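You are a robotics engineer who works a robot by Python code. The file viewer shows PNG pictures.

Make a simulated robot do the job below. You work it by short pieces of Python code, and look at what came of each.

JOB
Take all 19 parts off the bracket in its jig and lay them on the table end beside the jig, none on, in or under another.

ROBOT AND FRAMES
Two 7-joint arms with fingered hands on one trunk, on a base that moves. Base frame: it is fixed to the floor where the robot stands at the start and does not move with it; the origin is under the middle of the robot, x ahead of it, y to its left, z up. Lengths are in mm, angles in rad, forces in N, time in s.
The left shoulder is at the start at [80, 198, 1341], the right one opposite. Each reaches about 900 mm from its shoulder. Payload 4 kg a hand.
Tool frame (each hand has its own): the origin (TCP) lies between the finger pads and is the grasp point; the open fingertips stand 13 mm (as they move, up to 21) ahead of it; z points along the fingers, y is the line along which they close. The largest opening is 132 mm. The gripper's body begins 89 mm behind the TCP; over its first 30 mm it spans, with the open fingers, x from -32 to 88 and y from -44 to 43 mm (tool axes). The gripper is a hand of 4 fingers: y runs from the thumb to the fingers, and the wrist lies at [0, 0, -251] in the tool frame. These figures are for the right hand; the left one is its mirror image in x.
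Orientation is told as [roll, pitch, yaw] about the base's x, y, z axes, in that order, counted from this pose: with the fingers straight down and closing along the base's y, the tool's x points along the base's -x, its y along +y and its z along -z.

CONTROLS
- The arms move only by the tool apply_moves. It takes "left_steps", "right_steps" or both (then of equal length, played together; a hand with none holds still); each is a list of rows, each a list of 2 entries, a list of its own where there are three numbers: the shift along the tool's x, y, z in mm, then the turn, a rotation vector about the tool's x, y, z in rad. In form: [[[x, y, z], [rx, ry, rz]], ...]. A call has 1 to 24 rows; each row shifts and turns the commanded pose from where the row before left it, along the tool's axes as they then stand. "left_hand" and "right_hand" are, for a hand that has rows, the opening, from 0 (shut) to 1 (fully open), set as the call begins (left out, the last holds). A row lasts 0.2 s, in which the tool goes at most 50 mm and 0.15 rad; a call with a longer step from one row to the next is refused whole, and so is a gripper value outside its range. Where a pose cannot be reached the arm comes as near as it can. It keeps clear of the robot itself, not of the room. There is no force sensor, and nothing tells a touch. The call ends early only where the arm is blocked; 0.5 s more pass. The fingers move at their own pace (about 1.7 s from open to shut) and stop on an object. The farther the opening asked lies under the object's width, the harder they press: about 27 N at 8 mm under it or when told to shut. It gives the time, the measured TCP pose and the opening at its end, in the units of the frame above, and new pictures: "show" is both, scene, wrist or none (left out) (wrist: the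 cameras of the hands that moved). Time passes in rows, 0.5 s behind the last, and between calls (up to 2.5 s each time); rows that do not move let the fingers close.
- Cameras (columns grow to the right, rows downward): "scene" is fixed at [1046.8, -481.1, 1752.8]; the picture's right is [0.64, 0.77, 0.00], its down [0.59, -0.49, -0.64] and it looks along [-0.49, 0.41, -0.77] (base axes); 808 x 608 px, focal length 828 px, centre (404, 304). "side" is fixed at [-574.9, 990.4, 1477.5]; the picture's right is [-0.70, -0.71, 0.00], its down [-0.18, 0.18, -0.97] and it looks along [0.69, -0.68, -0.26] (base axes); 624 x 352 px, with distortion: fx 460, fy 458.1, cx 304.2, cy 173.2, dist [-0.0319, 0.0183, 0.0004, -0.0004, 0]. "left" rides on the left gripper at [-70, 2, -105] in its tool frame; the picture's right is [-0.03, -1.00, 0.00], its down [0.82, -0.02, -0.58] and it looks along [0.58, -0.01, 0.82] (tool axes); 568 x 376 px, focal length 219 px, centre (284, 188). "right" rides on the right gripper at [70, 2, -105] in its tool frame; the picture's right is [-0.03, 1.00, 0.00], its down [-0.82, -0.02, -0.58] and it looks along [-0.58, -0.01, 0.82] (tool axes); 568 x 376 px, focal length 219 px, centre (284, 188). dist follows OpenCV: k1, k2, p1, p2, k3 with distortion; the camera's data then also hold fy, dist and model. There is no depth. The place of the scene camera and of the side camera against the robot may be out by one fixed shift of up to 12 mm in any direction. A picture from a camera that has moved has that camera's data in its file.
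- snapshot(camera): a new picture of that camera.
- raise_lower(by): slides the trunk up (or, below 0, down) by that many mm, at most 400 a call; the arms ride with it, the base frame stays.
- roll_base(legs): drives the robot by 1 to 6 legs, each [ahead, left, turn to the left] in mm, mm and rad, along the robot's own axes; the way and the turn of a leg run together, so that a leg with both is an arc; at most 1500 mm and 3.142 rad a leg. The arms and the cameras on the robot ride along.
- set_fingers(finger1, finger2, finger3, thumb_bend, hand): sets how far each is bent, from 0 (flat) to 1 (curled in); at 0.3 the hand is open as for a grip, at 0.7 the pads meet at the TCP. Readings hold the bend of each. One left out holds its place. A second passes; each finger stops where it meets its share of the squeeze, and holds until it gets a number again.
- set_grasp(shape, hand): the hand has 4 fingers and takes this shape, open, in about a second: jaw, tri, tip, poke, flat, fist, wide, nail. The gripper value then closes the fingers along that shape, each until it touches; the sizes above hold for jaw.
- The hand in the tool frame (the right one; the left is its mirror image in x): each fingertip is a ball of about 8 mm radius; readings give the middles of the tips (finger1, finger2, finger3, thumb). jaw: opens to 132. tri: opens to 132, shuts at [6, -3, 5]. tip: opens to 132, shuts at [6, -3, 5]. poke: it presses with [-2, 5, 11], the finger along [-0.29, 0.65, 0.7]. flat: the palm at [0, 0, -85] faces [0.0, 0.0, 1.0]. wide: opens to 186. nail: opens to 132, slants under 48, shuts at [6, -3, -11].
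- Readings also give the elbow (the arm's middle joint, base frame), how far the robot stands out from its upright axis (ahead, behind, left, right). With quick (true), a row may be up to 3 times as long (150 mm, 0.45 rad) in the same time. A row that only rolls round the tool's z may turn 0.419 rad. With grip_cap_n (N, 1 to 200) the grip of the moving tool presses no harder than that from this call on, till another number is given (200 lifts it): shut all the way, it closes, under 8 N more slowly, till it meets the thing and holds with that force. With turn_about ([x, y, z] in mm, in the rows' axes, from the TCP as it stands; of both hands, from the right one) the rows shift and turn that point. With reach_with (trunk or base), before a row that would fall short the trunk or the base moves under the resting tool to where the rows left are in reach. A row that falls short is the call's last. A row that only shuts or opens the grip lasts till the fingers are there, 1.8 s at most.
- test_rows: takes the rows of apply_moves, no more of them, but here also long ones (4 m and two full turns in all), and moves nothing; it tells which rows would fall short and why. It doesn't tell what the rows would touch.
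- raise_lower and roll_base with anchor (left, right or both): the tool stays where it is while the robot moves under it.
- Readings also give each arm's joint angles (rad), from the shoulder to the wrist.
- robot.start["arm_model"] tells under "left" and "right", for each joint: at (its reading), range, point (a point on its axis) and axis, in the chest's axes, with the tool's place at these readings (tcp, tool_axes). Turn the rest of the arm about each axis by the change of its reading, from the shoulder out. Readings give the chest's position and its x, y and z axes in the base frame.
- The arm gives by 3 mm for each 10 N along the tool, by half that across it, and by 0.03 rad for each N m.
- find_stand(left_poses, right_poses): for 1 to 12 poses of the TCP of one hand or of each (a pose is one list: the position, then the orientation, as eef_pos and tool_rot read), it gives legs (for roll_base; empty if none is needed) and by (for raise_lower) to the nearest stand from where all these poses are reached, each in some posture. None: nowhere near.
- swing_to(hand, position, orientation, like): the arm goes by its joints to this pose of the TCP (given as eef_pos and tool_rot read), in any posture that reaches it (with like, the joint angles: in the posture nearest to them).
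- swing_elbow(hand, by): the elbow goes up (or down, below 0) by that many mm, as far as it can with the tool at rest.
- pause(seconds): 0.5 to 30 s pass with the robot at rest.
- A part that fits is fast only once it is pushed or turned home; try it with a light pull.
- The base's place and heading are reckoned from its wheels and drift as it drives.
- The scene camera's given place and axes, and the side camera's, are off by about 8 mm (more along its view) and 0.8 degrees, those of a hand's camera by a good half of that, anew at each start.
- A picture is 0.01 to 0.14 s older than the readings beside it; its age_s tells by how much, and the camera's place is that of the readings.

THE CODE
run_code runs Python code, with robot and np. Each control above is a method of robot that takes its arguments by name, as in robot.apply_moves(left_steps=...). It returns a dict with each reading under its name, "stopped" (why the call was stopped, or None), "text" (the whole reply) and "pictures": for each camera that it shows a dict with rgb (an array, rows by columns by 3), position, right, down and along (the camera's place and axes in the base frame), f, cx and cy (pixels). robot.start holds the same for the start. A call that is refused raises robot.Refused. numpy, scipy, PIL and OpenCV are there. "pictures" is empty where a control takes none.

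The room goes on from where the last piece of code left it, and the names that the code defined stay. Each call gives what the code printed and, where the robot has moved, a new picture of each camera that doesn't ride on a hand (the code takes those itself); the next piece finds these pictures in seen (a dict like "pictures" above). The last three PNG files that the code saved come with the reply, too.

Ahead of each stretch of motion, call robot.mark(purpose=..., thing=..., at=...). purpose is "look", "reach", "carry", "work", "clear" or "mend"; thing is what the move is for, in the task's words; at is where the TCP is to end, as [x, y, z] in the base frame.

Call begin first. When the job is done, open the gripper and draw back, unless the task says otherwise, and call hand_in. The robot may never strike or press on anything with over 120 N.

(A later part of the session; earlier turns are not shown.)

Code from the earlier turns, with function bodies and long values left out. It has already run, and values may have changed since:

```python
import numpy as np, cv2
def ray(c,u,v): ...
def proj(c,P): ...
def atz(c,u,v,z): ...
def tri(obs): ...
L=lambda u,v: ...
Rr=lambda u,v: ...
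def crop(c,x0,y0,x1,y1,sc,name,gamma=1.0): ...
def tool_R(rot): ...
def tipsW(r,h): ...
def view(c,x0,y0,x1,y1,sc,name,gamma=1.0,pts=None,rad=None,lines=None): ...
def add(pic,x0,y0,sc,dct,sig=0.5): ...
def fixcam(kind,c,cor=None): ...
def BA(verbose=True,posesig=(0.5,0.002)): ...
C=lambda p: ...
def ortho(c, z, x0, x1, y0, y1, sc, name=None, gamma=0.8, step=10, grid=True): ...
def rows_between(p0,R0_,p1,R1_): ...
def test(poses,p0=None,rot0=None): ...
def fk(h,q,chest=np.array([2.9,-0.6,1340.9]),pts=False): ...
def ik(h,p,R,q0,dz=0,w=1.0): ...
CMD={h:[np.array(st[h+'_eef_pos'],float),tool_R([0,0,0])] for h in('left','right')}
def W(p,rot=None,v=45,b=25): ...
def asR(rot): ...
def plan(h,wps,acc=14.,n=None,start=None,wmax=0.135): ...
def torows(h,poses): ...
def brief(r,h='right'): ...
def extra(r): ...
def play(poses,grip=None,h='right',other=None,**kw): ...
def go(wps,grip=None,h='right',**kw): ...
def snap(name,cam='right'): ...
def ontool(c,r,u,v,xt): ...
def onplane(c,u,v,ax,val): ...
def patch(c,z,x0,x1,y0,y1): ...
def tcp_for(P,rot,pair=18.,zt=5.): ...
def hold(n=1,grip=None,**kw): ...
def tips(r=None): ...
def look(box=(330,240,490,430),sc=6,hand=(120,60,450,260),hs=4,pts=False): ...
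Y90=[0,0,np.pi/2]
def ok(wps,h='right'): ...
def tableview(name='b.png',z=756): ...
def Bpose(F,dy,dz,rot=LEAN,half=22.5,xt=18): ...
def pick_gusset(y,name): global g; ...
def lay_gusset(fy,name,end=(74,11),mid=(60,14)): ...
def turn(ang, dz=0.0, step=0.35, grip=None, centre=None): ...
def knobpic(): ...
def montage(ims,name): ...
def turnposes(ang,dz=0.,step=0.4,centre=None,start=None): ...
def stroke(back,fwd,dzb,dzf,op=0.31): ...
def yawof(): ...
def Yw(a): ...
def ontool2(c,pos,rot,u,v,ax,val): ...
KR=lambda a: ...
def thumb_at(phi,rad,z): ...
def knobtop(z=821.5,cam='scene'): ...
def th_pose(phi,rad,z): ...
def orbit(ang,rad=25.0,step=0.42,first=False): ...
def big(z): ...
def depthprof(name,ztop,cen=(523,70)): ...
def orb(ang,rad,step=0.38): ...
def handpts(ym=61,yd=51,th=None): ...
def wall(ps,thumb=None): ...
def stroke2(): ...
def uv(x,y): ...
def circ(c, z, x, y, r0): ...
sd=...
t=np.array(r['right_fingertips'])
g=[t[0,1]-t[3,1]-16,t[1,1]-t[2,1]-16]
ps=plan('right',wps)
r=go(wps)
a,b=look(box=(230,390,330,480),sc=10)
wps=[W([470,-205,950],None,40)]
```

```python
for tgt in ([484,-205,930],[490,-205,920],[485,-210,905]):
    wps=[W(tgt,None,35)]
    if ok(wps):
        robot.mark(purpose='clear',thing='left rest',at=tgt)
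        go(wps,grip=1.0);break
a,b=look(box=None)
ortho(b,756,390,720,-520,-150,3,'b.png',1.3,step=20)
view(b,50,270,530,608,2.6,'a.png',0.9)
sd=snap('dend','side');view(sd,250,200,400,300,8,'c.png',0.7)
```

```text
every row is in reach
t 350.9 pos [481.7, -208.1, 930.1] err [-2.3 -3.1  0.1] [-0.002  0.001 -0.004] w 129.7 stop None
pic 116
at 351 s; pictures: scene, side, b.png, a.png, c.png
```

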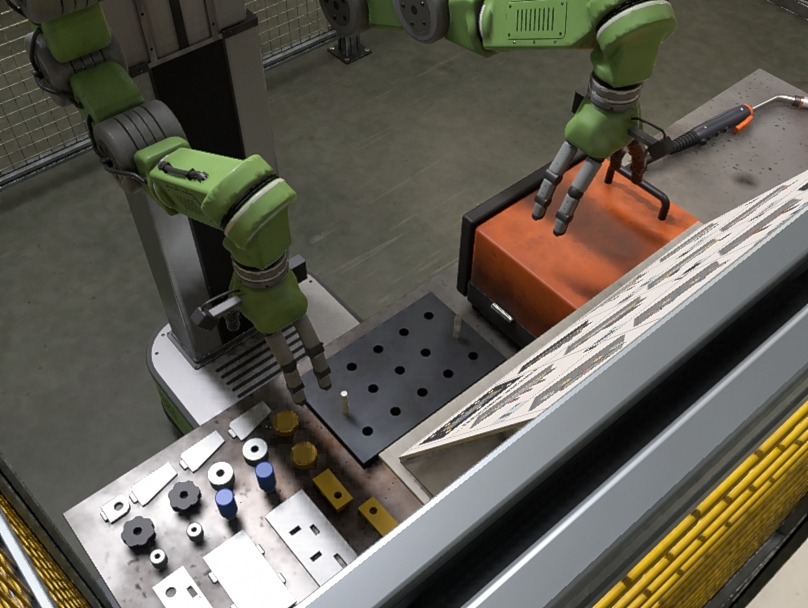

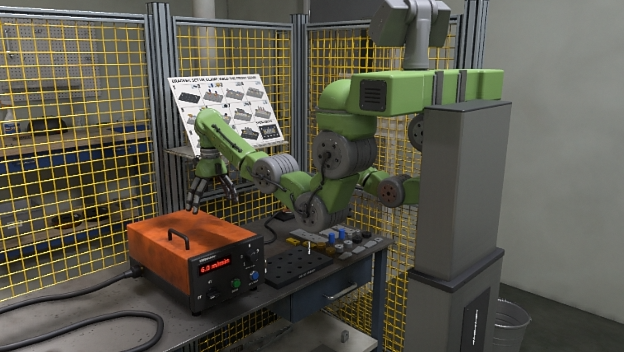

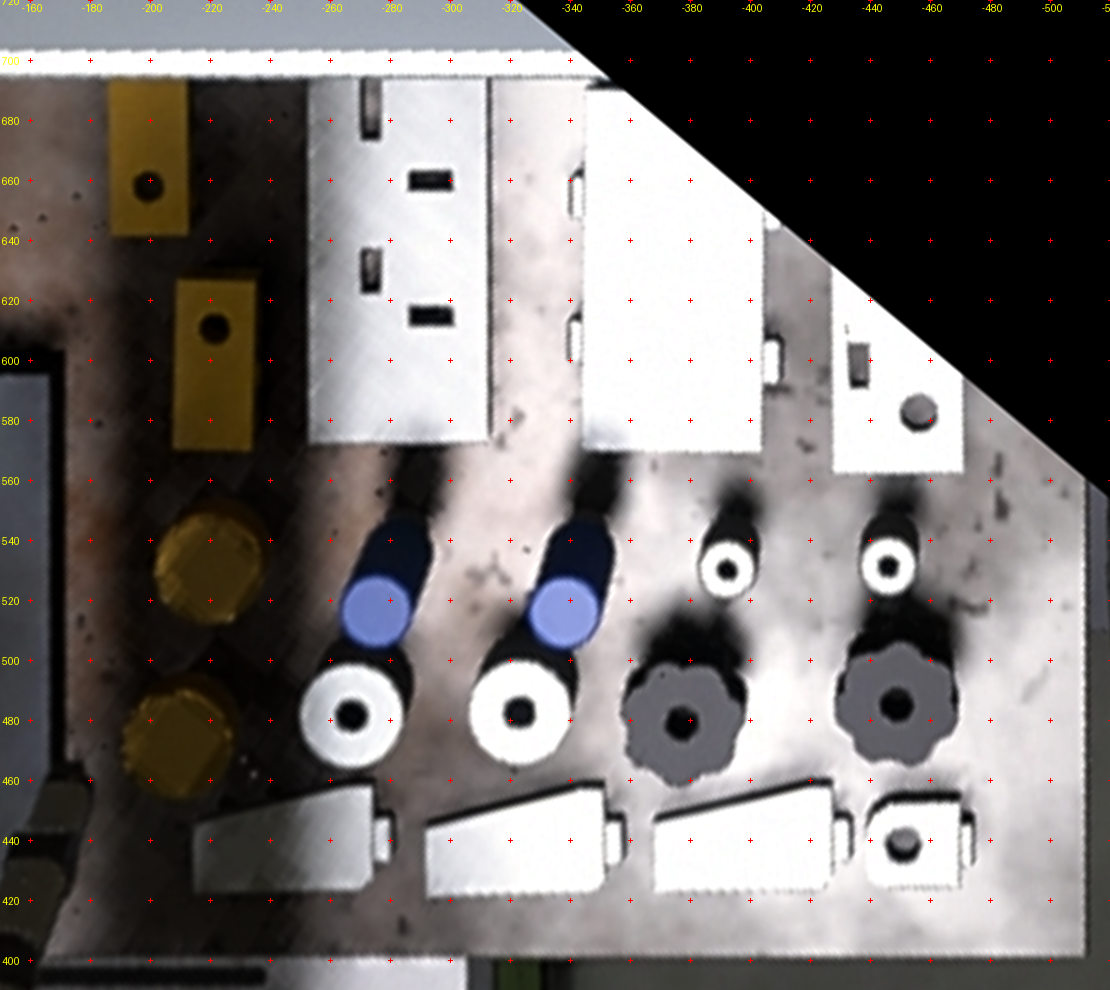

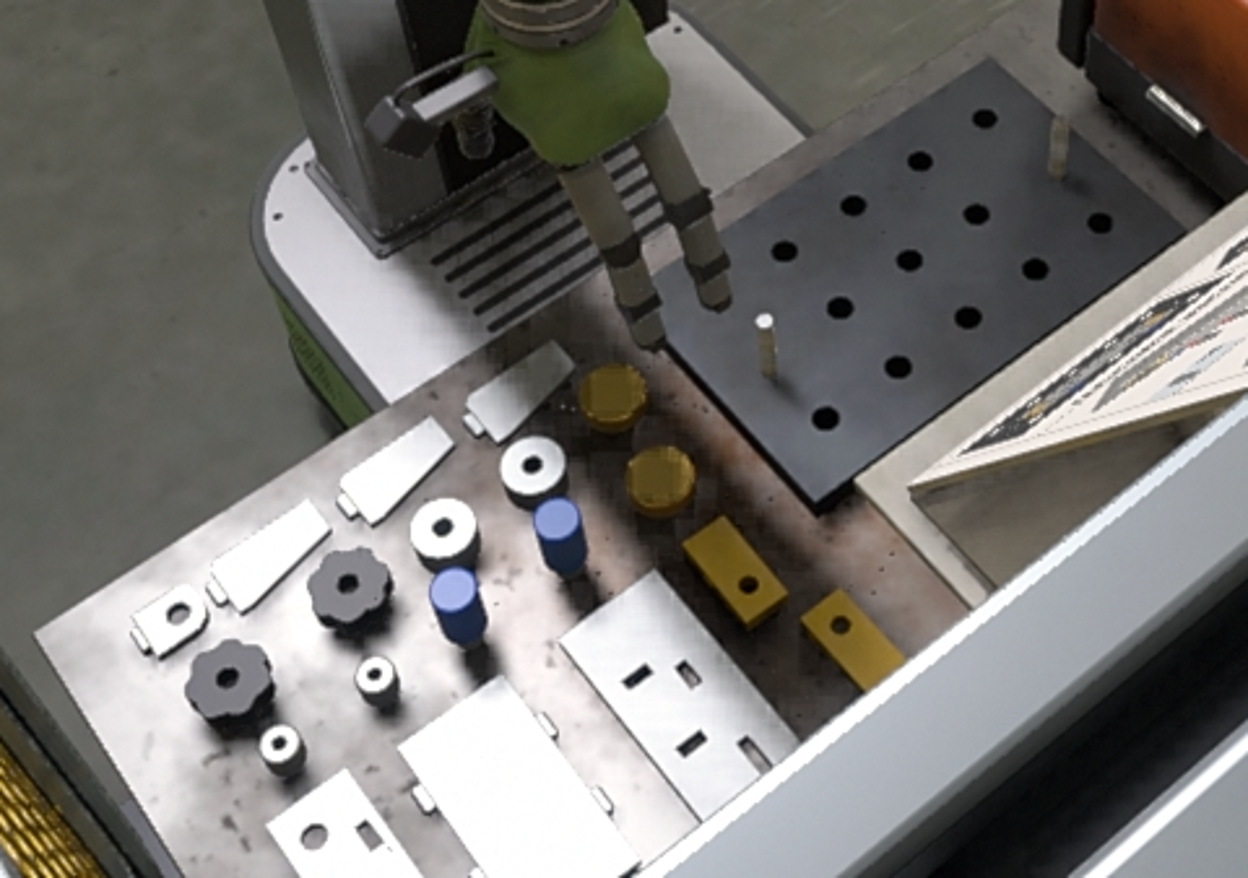

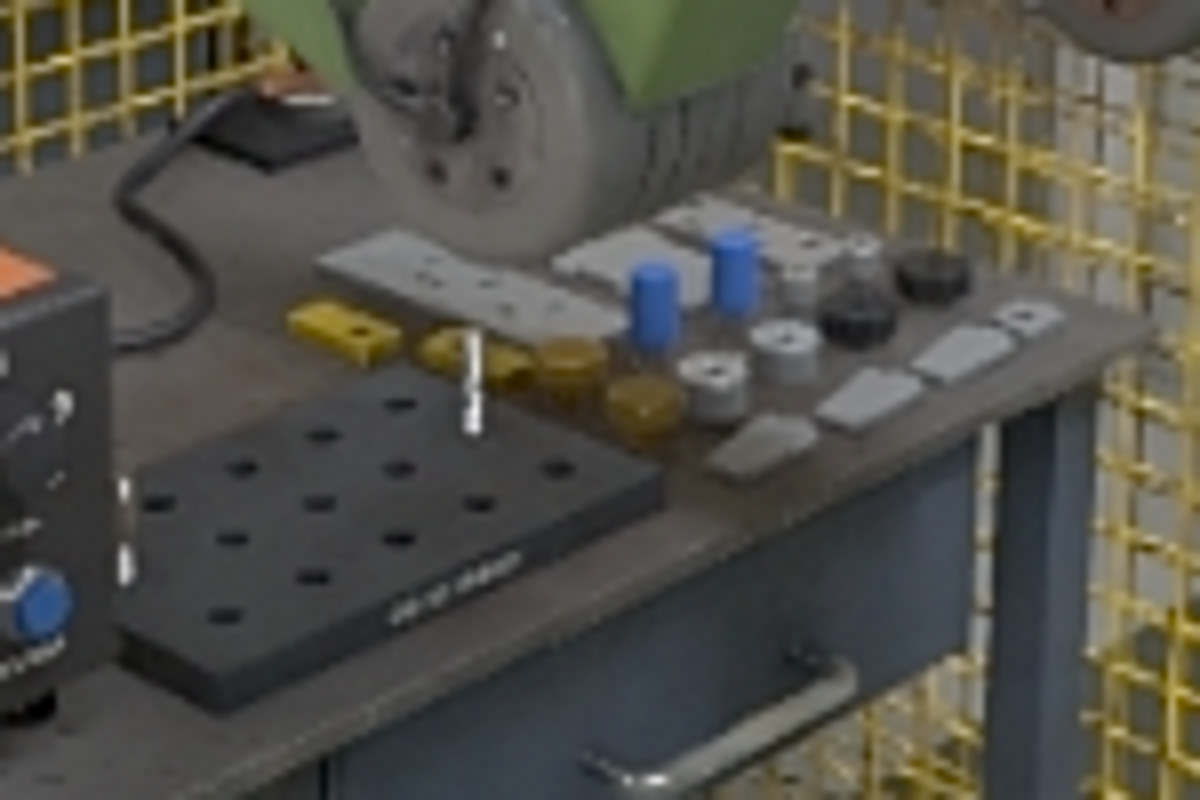

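Request:
hand_in()

```text
Handed in.
```

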